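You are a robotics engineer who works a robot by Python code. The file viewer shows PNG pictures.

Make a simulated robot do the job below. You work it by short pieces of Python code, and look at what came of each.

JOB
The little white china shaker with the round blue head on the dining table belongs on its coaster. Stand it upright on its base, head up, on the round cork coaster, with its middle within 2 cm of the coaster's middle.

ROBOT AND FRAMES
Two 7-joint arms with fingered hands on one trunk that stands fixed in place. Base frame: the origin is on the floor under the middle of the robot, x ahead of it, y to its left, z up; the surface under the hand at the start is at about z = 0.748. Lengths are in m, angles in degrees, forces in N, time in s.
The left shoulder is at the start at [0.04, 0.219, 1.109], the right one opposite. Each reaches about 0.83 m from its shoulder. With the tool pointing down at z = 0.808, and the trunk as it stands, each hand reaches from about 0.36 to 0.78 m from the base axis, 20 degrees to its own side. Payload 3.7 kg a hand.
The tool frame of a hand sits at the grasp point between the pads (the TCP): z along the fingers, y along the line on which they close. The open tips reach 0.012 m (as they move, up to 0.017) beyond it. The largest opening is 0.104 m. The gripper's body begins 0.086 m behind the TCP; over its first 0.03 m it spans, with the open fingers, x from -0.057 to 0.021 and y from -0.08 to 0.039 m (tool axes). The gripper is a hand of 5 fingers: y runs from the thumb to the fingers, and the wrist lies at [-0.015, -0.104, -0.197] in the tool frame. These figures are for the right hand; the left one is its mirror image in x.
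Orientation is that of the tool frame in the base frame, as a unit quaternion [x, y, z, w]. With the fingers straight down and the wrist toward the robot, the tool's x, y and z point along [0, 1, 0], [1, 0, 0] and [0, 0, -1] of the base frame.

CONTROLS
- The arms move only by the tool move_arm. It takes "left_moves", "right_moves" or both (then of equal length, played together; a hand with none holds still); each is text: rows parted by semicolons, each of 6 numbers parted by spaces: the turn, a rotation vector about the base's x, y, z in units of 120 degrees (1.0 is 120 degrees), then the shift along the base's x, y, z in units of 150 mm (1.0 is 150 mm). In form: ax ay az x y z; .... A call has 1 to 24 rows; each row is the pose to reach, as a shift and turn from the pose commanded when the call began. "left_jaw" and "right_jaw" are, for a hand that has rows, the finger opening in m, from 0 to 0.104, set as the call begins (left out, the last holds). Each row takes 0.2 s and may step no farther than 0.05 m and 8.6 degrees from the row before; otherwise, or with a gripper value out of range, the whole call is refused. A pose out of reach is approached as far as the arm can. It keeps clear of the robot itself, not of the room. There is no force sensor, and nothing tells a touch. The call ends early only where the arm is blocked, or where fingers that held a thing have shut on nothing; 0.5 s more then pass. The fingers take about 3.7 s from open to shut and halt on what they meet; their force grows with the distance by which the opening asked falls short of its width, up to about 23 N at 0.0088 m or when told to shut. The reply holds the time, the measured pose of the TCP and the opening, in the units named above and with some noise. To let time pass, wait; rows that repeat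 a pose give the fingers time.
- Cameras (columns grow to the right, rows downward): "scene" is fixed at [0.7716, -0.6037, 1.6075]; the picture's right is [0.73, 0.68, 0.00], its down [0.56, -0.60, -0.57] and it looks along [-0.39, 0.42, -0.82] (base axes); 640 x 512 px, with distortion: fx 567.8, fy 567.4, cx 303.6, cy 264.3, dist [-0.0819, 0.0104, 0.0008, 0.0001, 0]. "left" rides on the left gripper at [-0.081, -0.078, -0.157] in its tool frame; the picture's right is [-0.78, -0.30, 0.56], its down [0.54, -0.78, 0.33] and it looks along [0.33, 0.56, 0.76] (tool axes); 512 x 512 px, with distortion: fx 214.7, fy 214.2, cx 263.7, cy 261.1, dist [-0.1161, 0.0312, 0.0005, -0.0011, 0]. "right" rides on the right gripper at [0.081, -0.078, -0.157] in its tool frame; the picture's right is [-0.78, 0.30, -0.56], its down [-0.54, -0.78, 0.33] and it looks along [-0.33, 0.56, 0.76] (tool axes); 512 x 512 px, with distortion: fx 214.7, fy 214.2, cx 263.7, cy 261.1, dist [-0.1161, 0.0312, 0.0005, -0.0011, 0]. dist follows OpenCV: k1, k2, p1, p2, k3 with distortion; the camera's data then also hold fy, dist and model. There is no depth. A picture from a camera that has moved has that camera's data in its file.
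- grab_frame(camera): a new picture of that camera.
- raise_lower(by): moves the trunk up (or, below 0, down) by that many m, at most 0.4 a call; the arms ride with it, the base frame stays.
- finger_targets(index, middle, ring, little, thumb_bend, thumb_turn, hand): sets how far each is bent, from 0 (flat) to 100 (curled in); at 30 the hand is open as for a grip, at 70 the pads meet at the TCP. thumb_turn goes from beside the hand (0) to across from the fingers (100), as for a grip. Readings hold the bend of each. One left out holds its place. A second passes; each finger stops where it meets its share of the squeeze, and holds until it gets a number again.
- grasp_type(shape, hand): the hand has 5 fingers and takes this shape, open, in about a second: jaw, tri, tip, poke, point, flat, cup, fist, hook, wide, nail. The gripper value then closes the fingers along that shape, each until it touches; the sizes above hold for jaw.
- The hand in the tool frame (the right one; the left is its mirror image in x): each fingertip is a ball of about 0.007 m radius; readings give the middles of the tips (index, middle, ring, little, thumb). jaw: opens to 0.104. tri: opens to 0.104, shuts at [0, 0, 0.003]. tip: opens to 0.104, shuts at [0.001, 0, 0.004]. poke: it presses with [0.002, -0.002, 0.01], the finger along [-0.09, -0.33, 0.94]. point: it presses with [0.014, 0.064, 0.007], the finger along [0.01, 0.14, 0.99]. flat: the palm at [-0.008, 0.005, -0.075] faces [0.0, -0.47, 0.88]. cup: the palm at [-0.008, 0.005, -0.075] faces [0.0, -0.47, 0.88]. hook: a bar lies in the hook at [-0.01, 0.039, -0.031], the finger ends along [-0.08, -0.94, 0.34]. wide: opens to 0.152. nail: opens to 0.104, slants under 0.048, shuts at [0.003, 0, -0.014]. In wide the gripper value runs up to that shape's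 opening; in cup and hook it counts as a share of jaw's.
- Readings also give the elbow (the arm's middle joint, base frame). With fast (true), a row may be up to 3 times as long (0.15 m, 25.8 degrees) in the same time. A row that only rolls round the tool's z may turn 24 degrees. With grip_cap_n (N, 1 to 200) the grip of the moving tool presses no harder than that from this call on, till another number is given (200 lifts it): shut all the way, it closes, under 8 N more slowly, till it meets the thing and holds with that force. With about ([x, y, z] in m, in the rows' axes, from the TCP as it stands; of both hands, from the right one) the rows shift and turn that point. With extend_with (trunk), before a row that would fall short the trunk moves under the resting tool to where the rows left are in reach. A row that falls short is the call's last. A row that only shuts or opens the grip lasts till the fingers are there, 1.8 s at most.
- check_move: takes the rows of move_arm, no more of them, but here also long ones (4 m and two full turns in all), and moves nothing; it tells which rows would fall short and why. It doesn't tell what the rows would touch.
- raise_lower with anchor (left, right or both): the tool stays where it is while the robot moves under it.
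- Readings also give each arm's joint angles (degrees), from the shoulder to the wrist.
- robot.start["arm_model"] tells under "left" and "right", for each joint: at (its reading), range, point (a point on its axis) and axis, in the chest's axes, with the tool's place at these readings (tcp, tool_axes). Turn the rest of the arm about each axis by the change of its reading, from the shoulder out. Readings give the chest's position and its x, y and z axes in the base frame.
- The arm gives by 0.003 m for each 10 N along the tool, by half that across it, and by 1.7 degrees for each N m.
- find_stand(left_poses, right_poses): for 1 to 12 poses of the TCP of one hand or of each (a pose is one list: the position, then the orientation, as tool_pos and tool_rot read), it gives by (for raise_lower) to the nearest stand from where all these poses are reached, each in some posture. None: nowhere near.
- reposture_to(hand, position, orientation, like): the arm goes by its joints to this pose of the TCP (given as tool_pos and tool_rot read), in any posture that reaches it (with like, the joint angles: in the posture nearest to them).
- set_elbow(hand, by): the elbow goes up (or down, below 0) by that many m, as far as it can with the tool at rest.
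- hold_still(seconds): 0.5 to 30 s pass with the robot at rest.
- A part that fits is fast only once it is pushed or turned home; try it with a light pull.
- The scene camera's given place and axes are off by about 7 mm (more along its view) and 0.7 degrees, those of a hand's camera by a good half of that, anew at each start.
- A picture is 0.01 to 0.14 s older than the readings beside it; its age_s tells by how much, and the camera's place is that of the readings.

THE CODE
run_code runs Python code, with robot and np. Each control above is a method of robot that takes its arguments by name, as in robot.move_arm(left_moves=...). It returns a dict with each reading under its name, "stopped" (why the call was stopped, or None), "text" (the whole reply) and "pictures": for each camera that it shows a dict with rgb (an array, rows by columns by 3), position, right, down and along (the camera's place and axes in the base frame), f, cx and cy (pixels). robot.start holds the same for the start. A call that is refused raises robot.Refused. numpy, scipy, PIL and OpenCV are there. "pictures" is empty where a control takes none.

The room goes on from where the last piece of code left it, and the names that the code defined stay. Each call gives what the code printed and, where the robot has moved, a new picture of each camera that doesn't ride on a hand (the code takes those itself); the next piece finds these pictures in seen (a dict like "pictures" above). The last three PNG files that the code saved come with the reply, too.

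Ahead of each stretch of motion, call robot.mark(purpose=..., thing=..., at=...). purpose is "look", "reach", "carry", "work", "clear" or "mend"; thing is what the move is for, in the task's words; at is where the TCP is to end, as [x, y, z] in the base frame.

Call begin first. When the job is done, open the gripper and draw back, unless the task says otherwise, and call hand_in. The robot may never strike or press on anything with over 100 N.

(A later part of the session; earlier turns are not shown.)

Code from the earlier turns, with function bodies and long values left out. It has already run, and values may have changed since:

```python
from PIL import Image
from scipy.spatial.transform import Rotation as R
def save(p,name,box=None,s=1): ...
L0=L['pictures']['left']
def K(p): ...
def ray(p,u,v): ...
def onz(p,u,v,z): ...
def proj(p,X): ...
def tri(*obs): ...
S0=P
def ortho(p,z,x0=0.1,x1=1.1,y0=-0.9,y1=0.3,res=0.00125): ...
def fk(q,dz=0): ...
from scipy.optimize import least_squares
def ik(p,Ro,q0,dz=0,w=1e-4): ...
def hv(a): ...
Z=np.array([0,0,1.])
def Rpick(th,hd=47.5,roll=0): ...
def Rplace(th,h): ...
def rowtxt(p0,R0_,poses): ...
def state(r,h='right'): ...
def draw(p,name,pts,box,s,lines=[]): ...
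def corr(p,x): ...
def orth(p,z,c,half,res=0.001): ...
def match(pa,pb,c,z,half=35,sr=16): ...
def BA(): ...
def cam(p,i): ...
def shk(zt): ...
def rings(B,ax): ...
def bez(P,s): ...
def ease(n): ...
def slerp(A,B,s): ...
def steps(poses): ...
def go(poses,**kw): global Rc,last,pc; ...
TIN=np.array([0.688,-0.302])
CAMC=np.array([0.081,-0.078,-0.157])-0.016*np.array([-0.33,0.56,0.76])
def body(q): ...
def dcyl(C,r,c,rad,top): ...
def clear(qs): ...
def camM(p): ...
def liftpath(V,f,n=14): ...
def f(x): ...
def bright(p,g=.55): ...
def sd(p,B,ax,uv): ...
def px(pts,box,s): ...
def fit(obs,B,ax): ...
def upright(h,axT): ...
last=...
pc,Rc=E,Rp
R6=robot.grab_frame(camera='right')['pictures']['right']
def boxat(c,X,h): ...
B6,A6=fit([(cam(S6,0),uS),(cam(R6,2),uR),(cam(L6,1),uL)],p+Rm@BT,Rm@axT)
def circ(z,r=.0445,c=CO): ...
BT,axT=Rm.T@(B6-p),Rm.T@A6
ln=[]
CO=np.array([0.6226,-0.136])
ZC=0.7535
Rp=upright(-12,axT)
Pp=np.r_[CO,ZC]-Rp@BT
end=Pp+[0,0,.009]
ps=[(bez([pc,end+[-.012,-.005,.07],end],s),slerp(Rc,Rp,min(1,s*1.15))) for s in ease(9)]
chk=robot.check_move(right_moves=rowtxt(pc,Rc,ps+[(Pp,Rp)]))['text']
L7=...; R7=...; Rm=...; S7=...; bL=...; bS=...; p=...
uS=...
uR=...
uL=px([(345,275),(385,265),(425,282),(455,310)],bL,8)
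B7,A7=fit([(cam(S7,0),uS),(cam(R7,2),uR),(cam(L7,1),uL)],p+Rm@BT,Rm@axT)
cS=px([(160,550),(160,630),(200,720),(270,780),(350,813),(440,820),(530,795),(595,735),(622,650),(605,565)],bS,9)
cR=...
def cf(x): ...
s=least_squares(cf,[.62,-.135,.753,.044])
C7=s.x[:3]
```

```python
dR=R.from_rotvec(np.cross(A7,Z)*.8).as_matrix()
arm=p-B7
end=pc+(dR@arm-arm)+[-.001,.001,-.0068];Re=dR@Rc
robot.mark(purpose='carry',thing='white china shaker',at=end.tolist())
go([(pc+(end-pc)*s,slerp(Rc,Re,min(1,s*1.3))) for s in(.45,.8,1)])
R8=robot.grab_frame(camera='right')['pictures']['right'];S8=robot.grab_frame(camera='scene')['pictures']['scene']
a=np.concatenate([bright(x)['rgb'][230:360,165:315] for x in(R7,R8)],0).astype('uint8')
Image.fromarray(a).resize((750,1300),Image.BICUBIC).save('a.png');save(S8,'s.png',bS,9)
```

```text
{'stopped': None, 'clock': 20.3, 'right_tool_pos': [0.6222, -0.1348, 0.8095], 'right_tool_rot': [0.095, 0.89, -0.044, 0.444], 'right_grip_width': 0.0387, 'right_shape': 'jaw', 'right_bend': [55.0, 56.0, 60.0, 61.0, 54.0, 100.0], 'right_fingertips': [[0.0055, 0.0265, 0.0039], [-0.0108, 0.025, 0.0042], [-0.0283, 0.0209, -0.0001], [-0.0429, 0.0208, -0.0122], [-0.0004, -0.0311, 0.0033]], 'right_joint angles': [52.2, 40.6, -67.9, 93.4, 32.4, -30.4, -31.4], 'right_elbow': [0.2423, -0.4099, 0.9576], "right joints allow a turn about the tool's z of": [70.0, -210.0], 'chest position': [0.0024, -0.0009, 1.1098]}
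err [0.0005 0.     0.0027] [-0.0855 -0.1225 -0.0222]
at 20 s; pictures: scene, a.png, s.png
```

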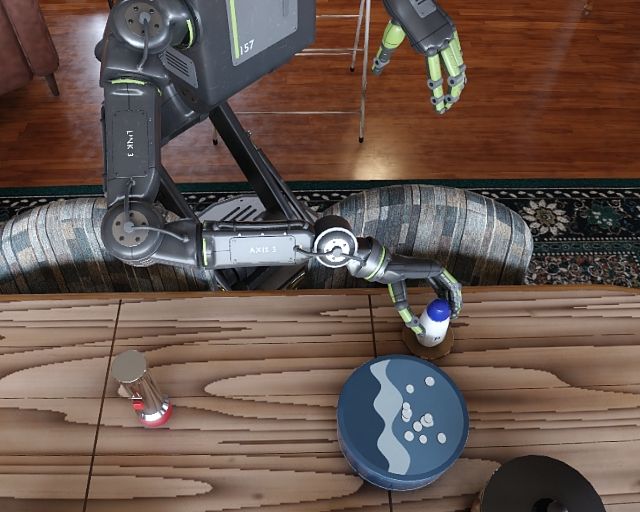

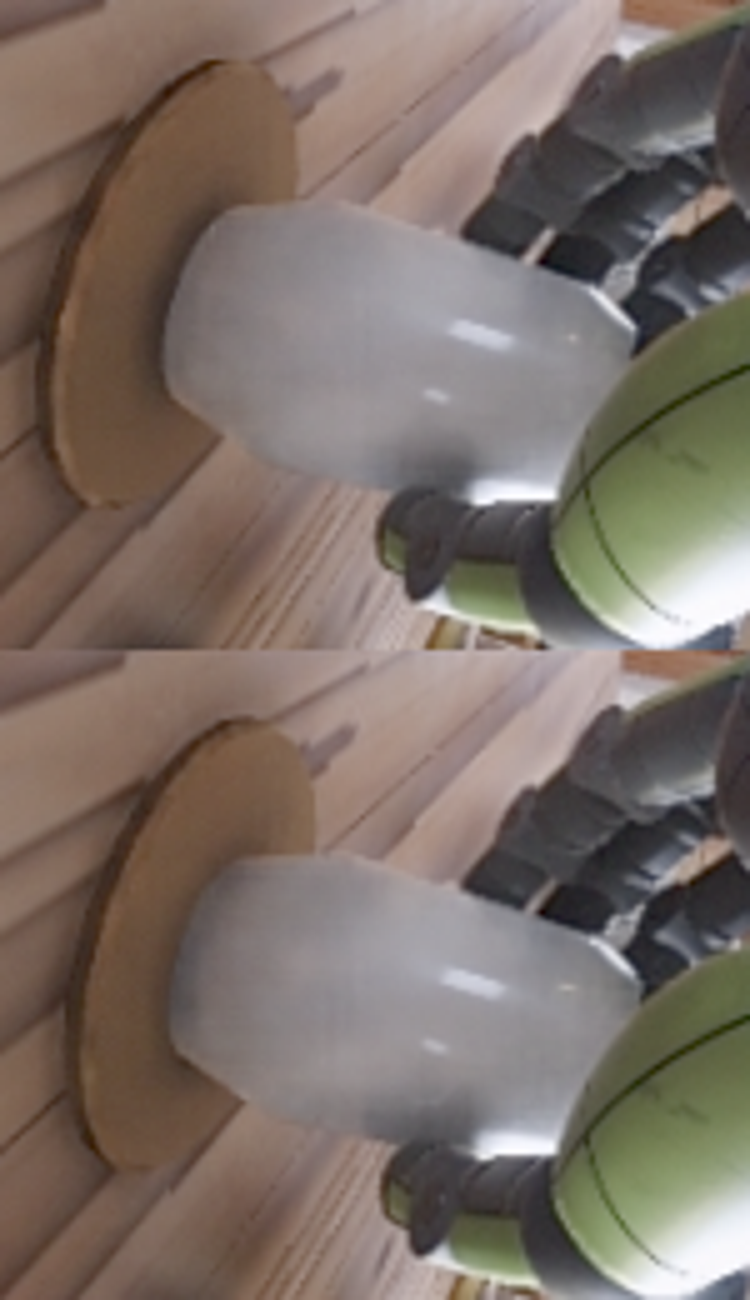

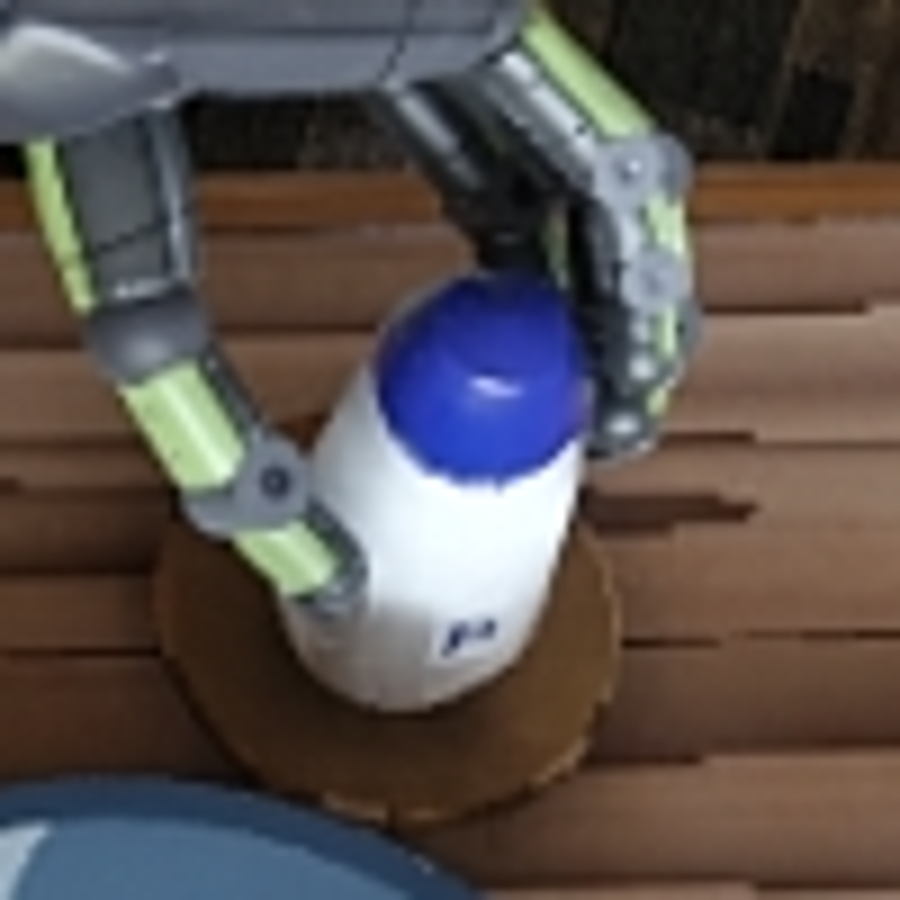

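```python
back=pc-hv(-5)*0.075+[0,0,.11]
robot.mark(purpose='clear',thing='white china shaker',at=back.tolist())
go([(pc,Rc)],right_jaw=0.082)
R9=robot.grab_frame(camera='right')['pictures']['right'];S9=robot.grab_frame(camera='scene')['pictures']['scene']
save(bright(R9),'a.png',(160,210,350,390),5);save(S9,'s.png',bS,9)
```

```text
{'stopped': None, 'clock': 21.4, 'right_tool_pos': [0.6223, -0.1355, 0.8065], 'right_tool_rot': [0.094, 0.891, -0.045, 0.442], 'right_grip_width': 0.0805, 'right_shape': 'jaw', 'right_bend': [39.0, 38.0, 39.0, 39.0, 39.0, 99.0], 'right_fingertips': [[0.0062, 0.0479, 0.0034], [-0.0114, 0.0477, 0.004], [-0.0277, 0.0476, -0.0004], [-0.0416, 0.0488, -0.0149], [0.0001, -0.0494, 0.0032]], 'right_joint angles': [52.1, 40.5, -67.9, 93.3, 32.3, -30.3, -31.4], 'right_elbow': [0.2423, -0.4099, 0.9576], "right joints allow a turn about the tool's z of": [70.0, -210.0], 'chest position': [0.0026, -0.001, 1.1098]}
err [ 0.0006 -0.0007 -0.0003] [-0.2116  0.1481  0.03  ]
at 21 s; pictures: scene, a.png, s.png
```

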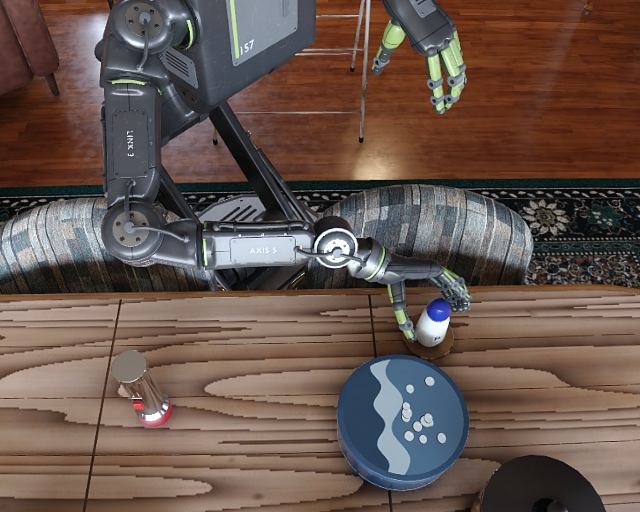

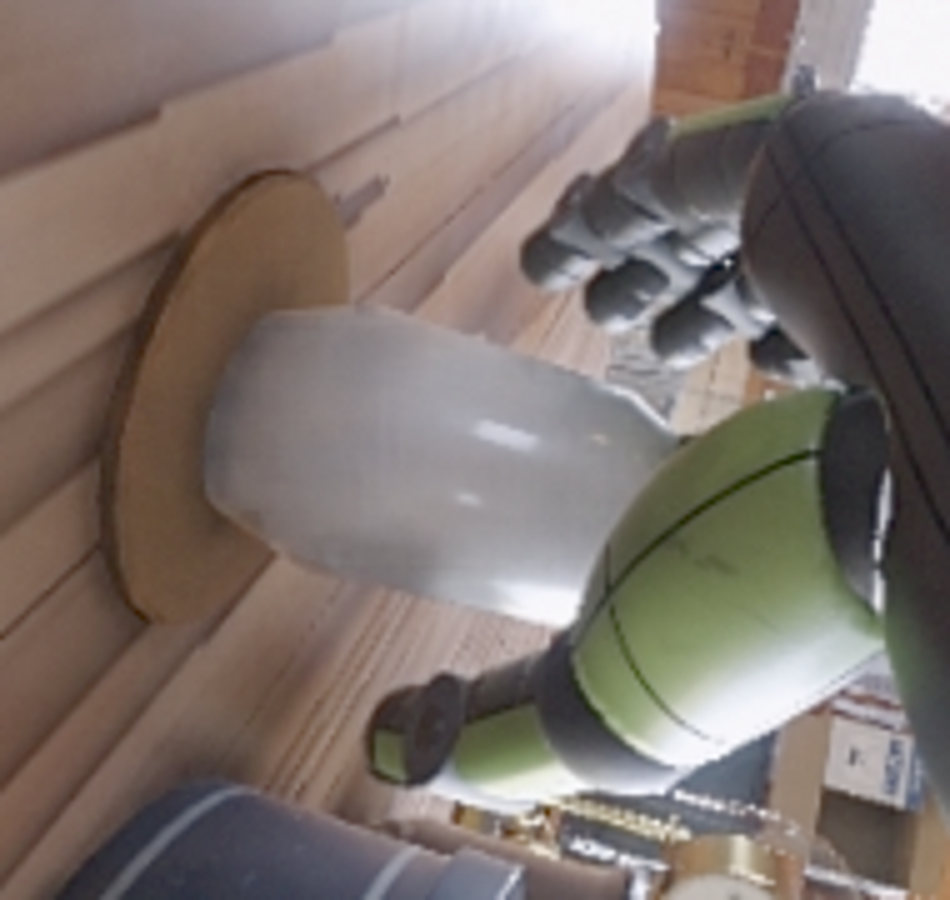

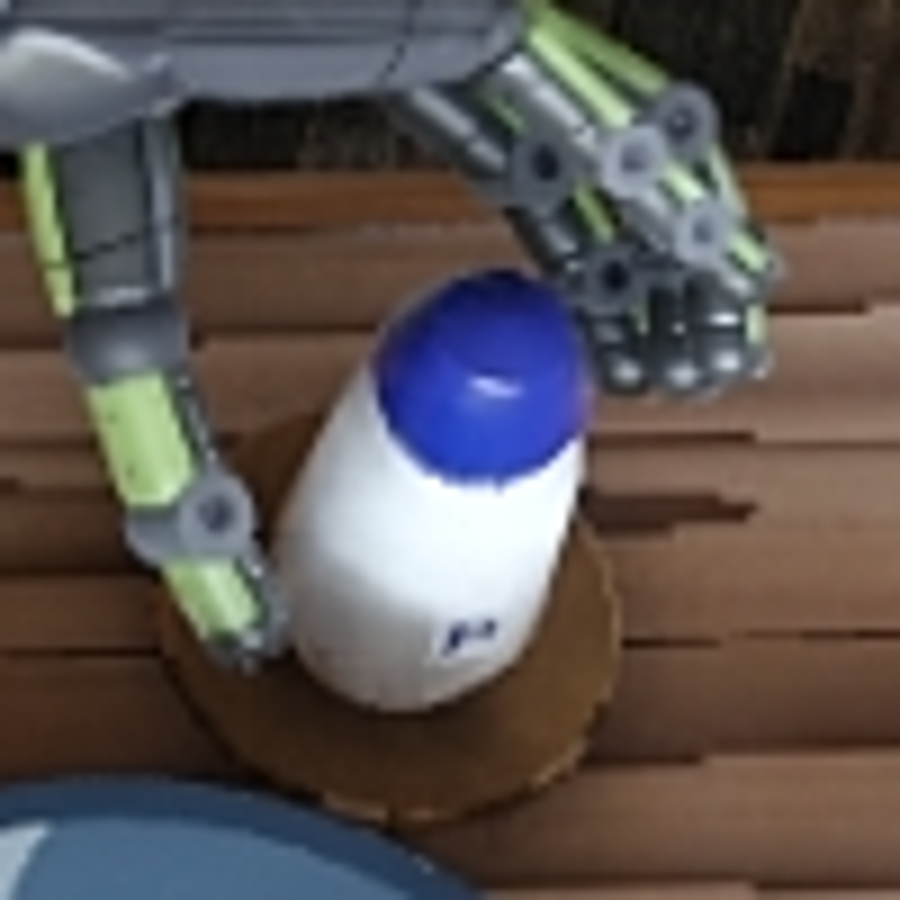

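```python
back=pc+np.array([-.085,-.015,.135])
ps=[(bez([pc,pc-hv(-12)*.045+[0,0,.085],back],s),Rc) for s in ease(8)]
chk=robot.check_move(right_moves=rowtxt(pc,Rc,ps))['text'];print(steps(ps),chk)
if chk.startswith('every'):
    robot.mark(purpose='clear',thing='white china shaker',at=back.tolist())
    go(ps,right_jaw=0.1)
RA=robot.grab_frame(camera='right')['pictures']['right'];SA=robot.grab_frame(camera='scene')['pictures']['scene'];LA=robot.grab_frame(camera='left')['pictures']['left']
uS=px([(378,345),(405,302),(450,275),(510,270),(570,305),(590,380),(345,390),(310,455),(278,530),(290,645),(335,695),(400,712),(460,698),(515,660),(548,600),(570,520),(583,460)],bS,9)
uR=px([(270,312),(238,345),(215,400),(205,460),(213,505),(290,560),(360,585),(450,602),(540,624),(350,307),(440,325),(520,352),(610,380),(660,412)],(160,210),5)
B9,A9=fit([(cam(S9,0),uS),(cam(R9,2),uR)],B7,Z);print('base',B9,'tilt',np.degrees(np.arccos(A9[2])),'off centre',B9-C7)
save(SA,'s.png',bS,9);save(bright(RA),'a.png',s=2)
Image.fromarray(((SA['rgb'].astype(float)+S0['rgb'])/2).astype('uint8')).crop((0,256,640,512)).resize((1280,512)).save('b.png')
```

```text
(np.float64(0.030389541691030607), np.float64(0.0)) every row is in reach
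right fingertips at the last pose, as now bent (base frame): [[0.546, -0.103, 0.935], [0.556, -0.105, 0.948], [0.563, -0.107, 0.964], [0.56, -0.105, 0.985], [0.529, -0.198, 0.94]]
{'stopped': None, 'clock': 23.5, 'right_tool_pos': [0.5359, -0.1499, 0.9433], 'right_tool_rot': [0.094, 0.891, -0.045, 0.442], 'right_grip_width': 0.0965, 'right_shape': 'jaw', 'right_bend': [32.0, 31.0, 31.0, 32.0, 34.0, 98.0], 'right_fingertips': [[0.0062, 0.0553, 0.0047], [-0.0109, 0.0573, 0.0043], [-0.0269, 0.0577, 0.0007], [-0.0428, 0.0562, -0.018], [0.0001, -0.0565, 0.0019]], 'right_joint angles': [59.5, 54.1, -61.0, 122.5, 41.0, -50.5, -24.6], 'right_elbow': [0.2143, -0.4667, 1.013], "right joints allow a turn about the tool's z of": [140.0, -110.0], 'chest position': [0.0023, -0.0013, 1.1098]}
err [-0.0008 -0.0001  0.0015] [-0.2116  0.1481  0.03  ]
rms 0.4879671147674956
base [ 0.624  -0.1377  0.7566] tilt 0.7851731584706554 off centre [ 0.0015 -0.0002 -0.0006]
at 23 s; pictures: scene, s.png, a.png, b.png
```

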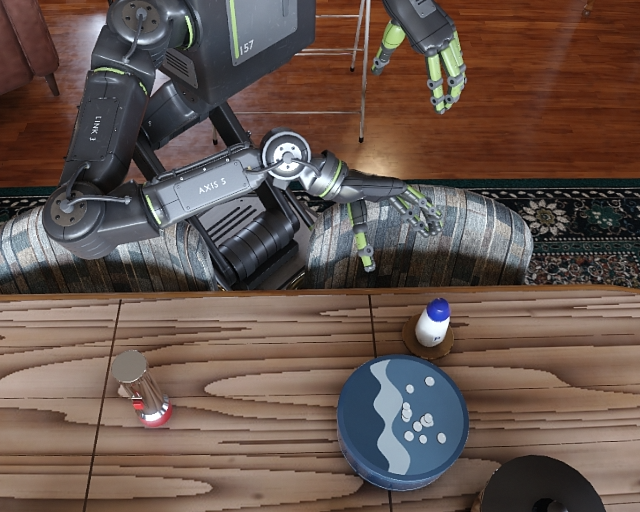

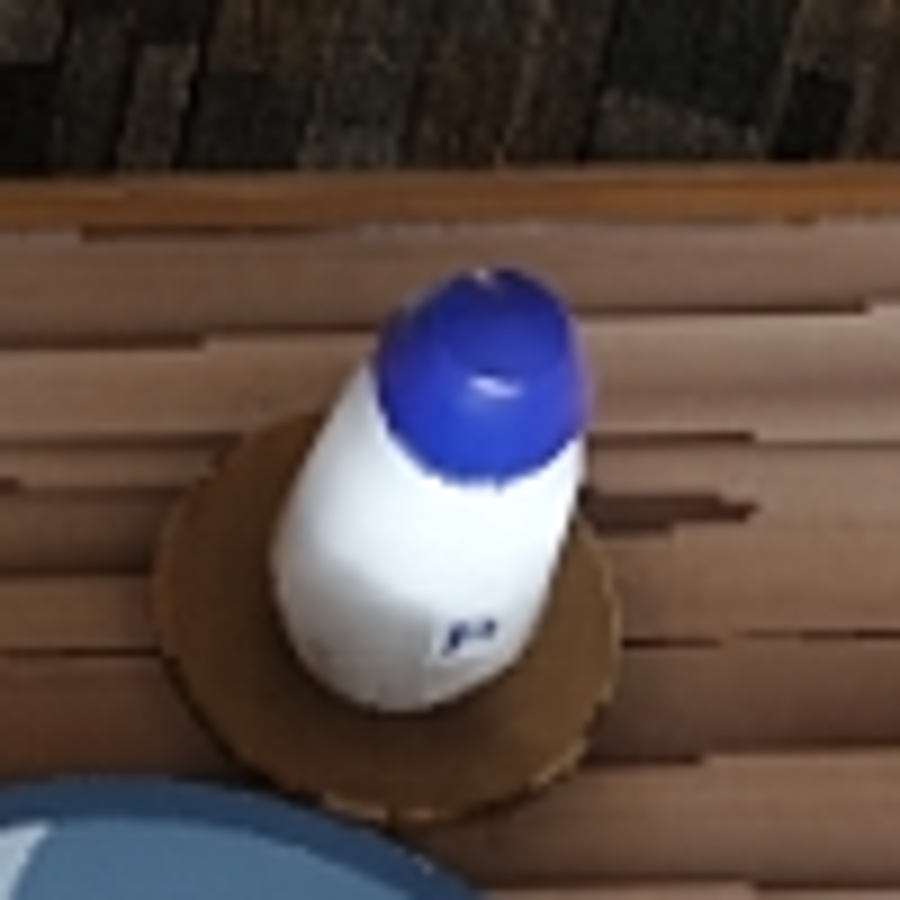

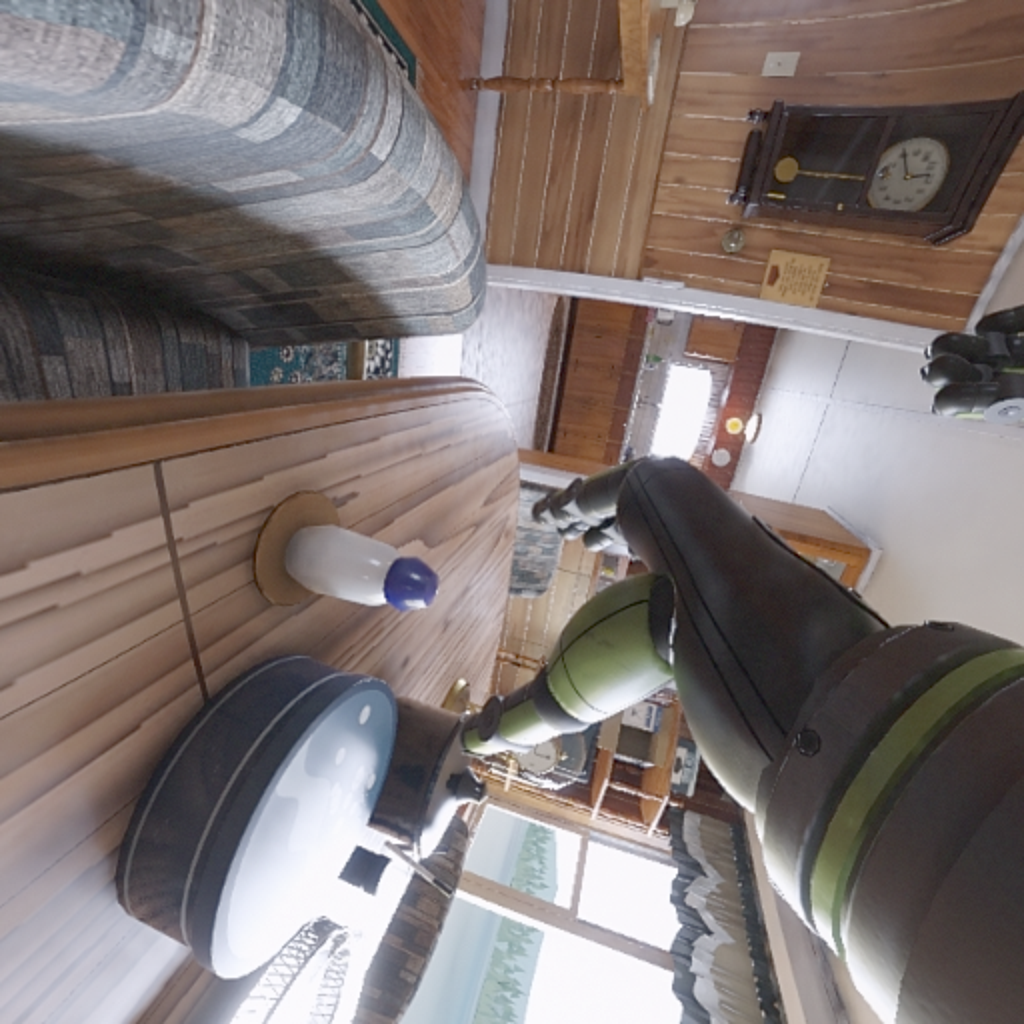

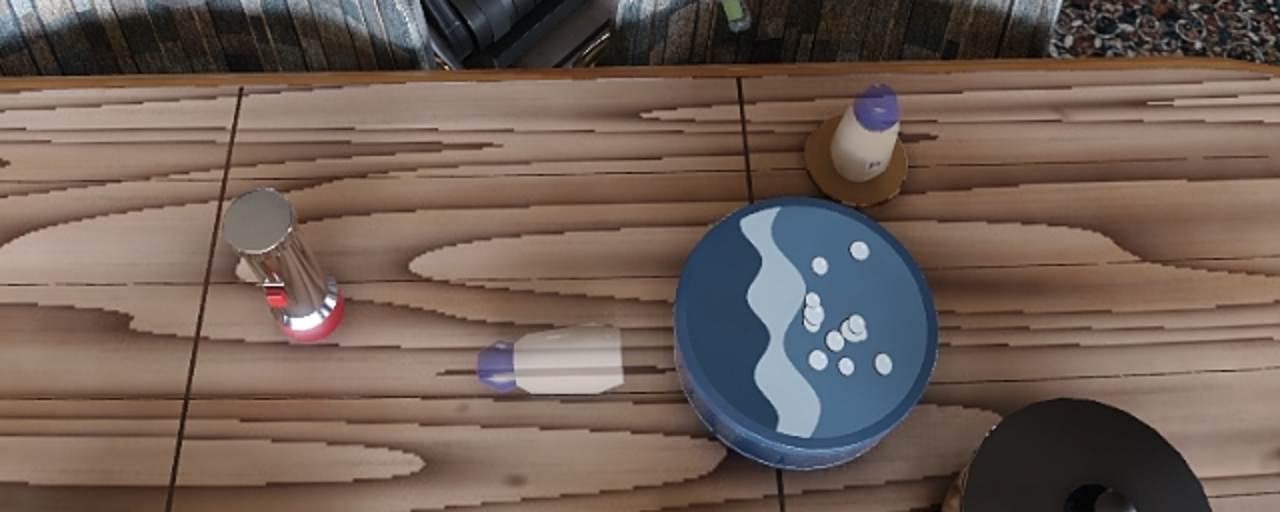

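Request:
hand_in()

```text
Handed in.
```

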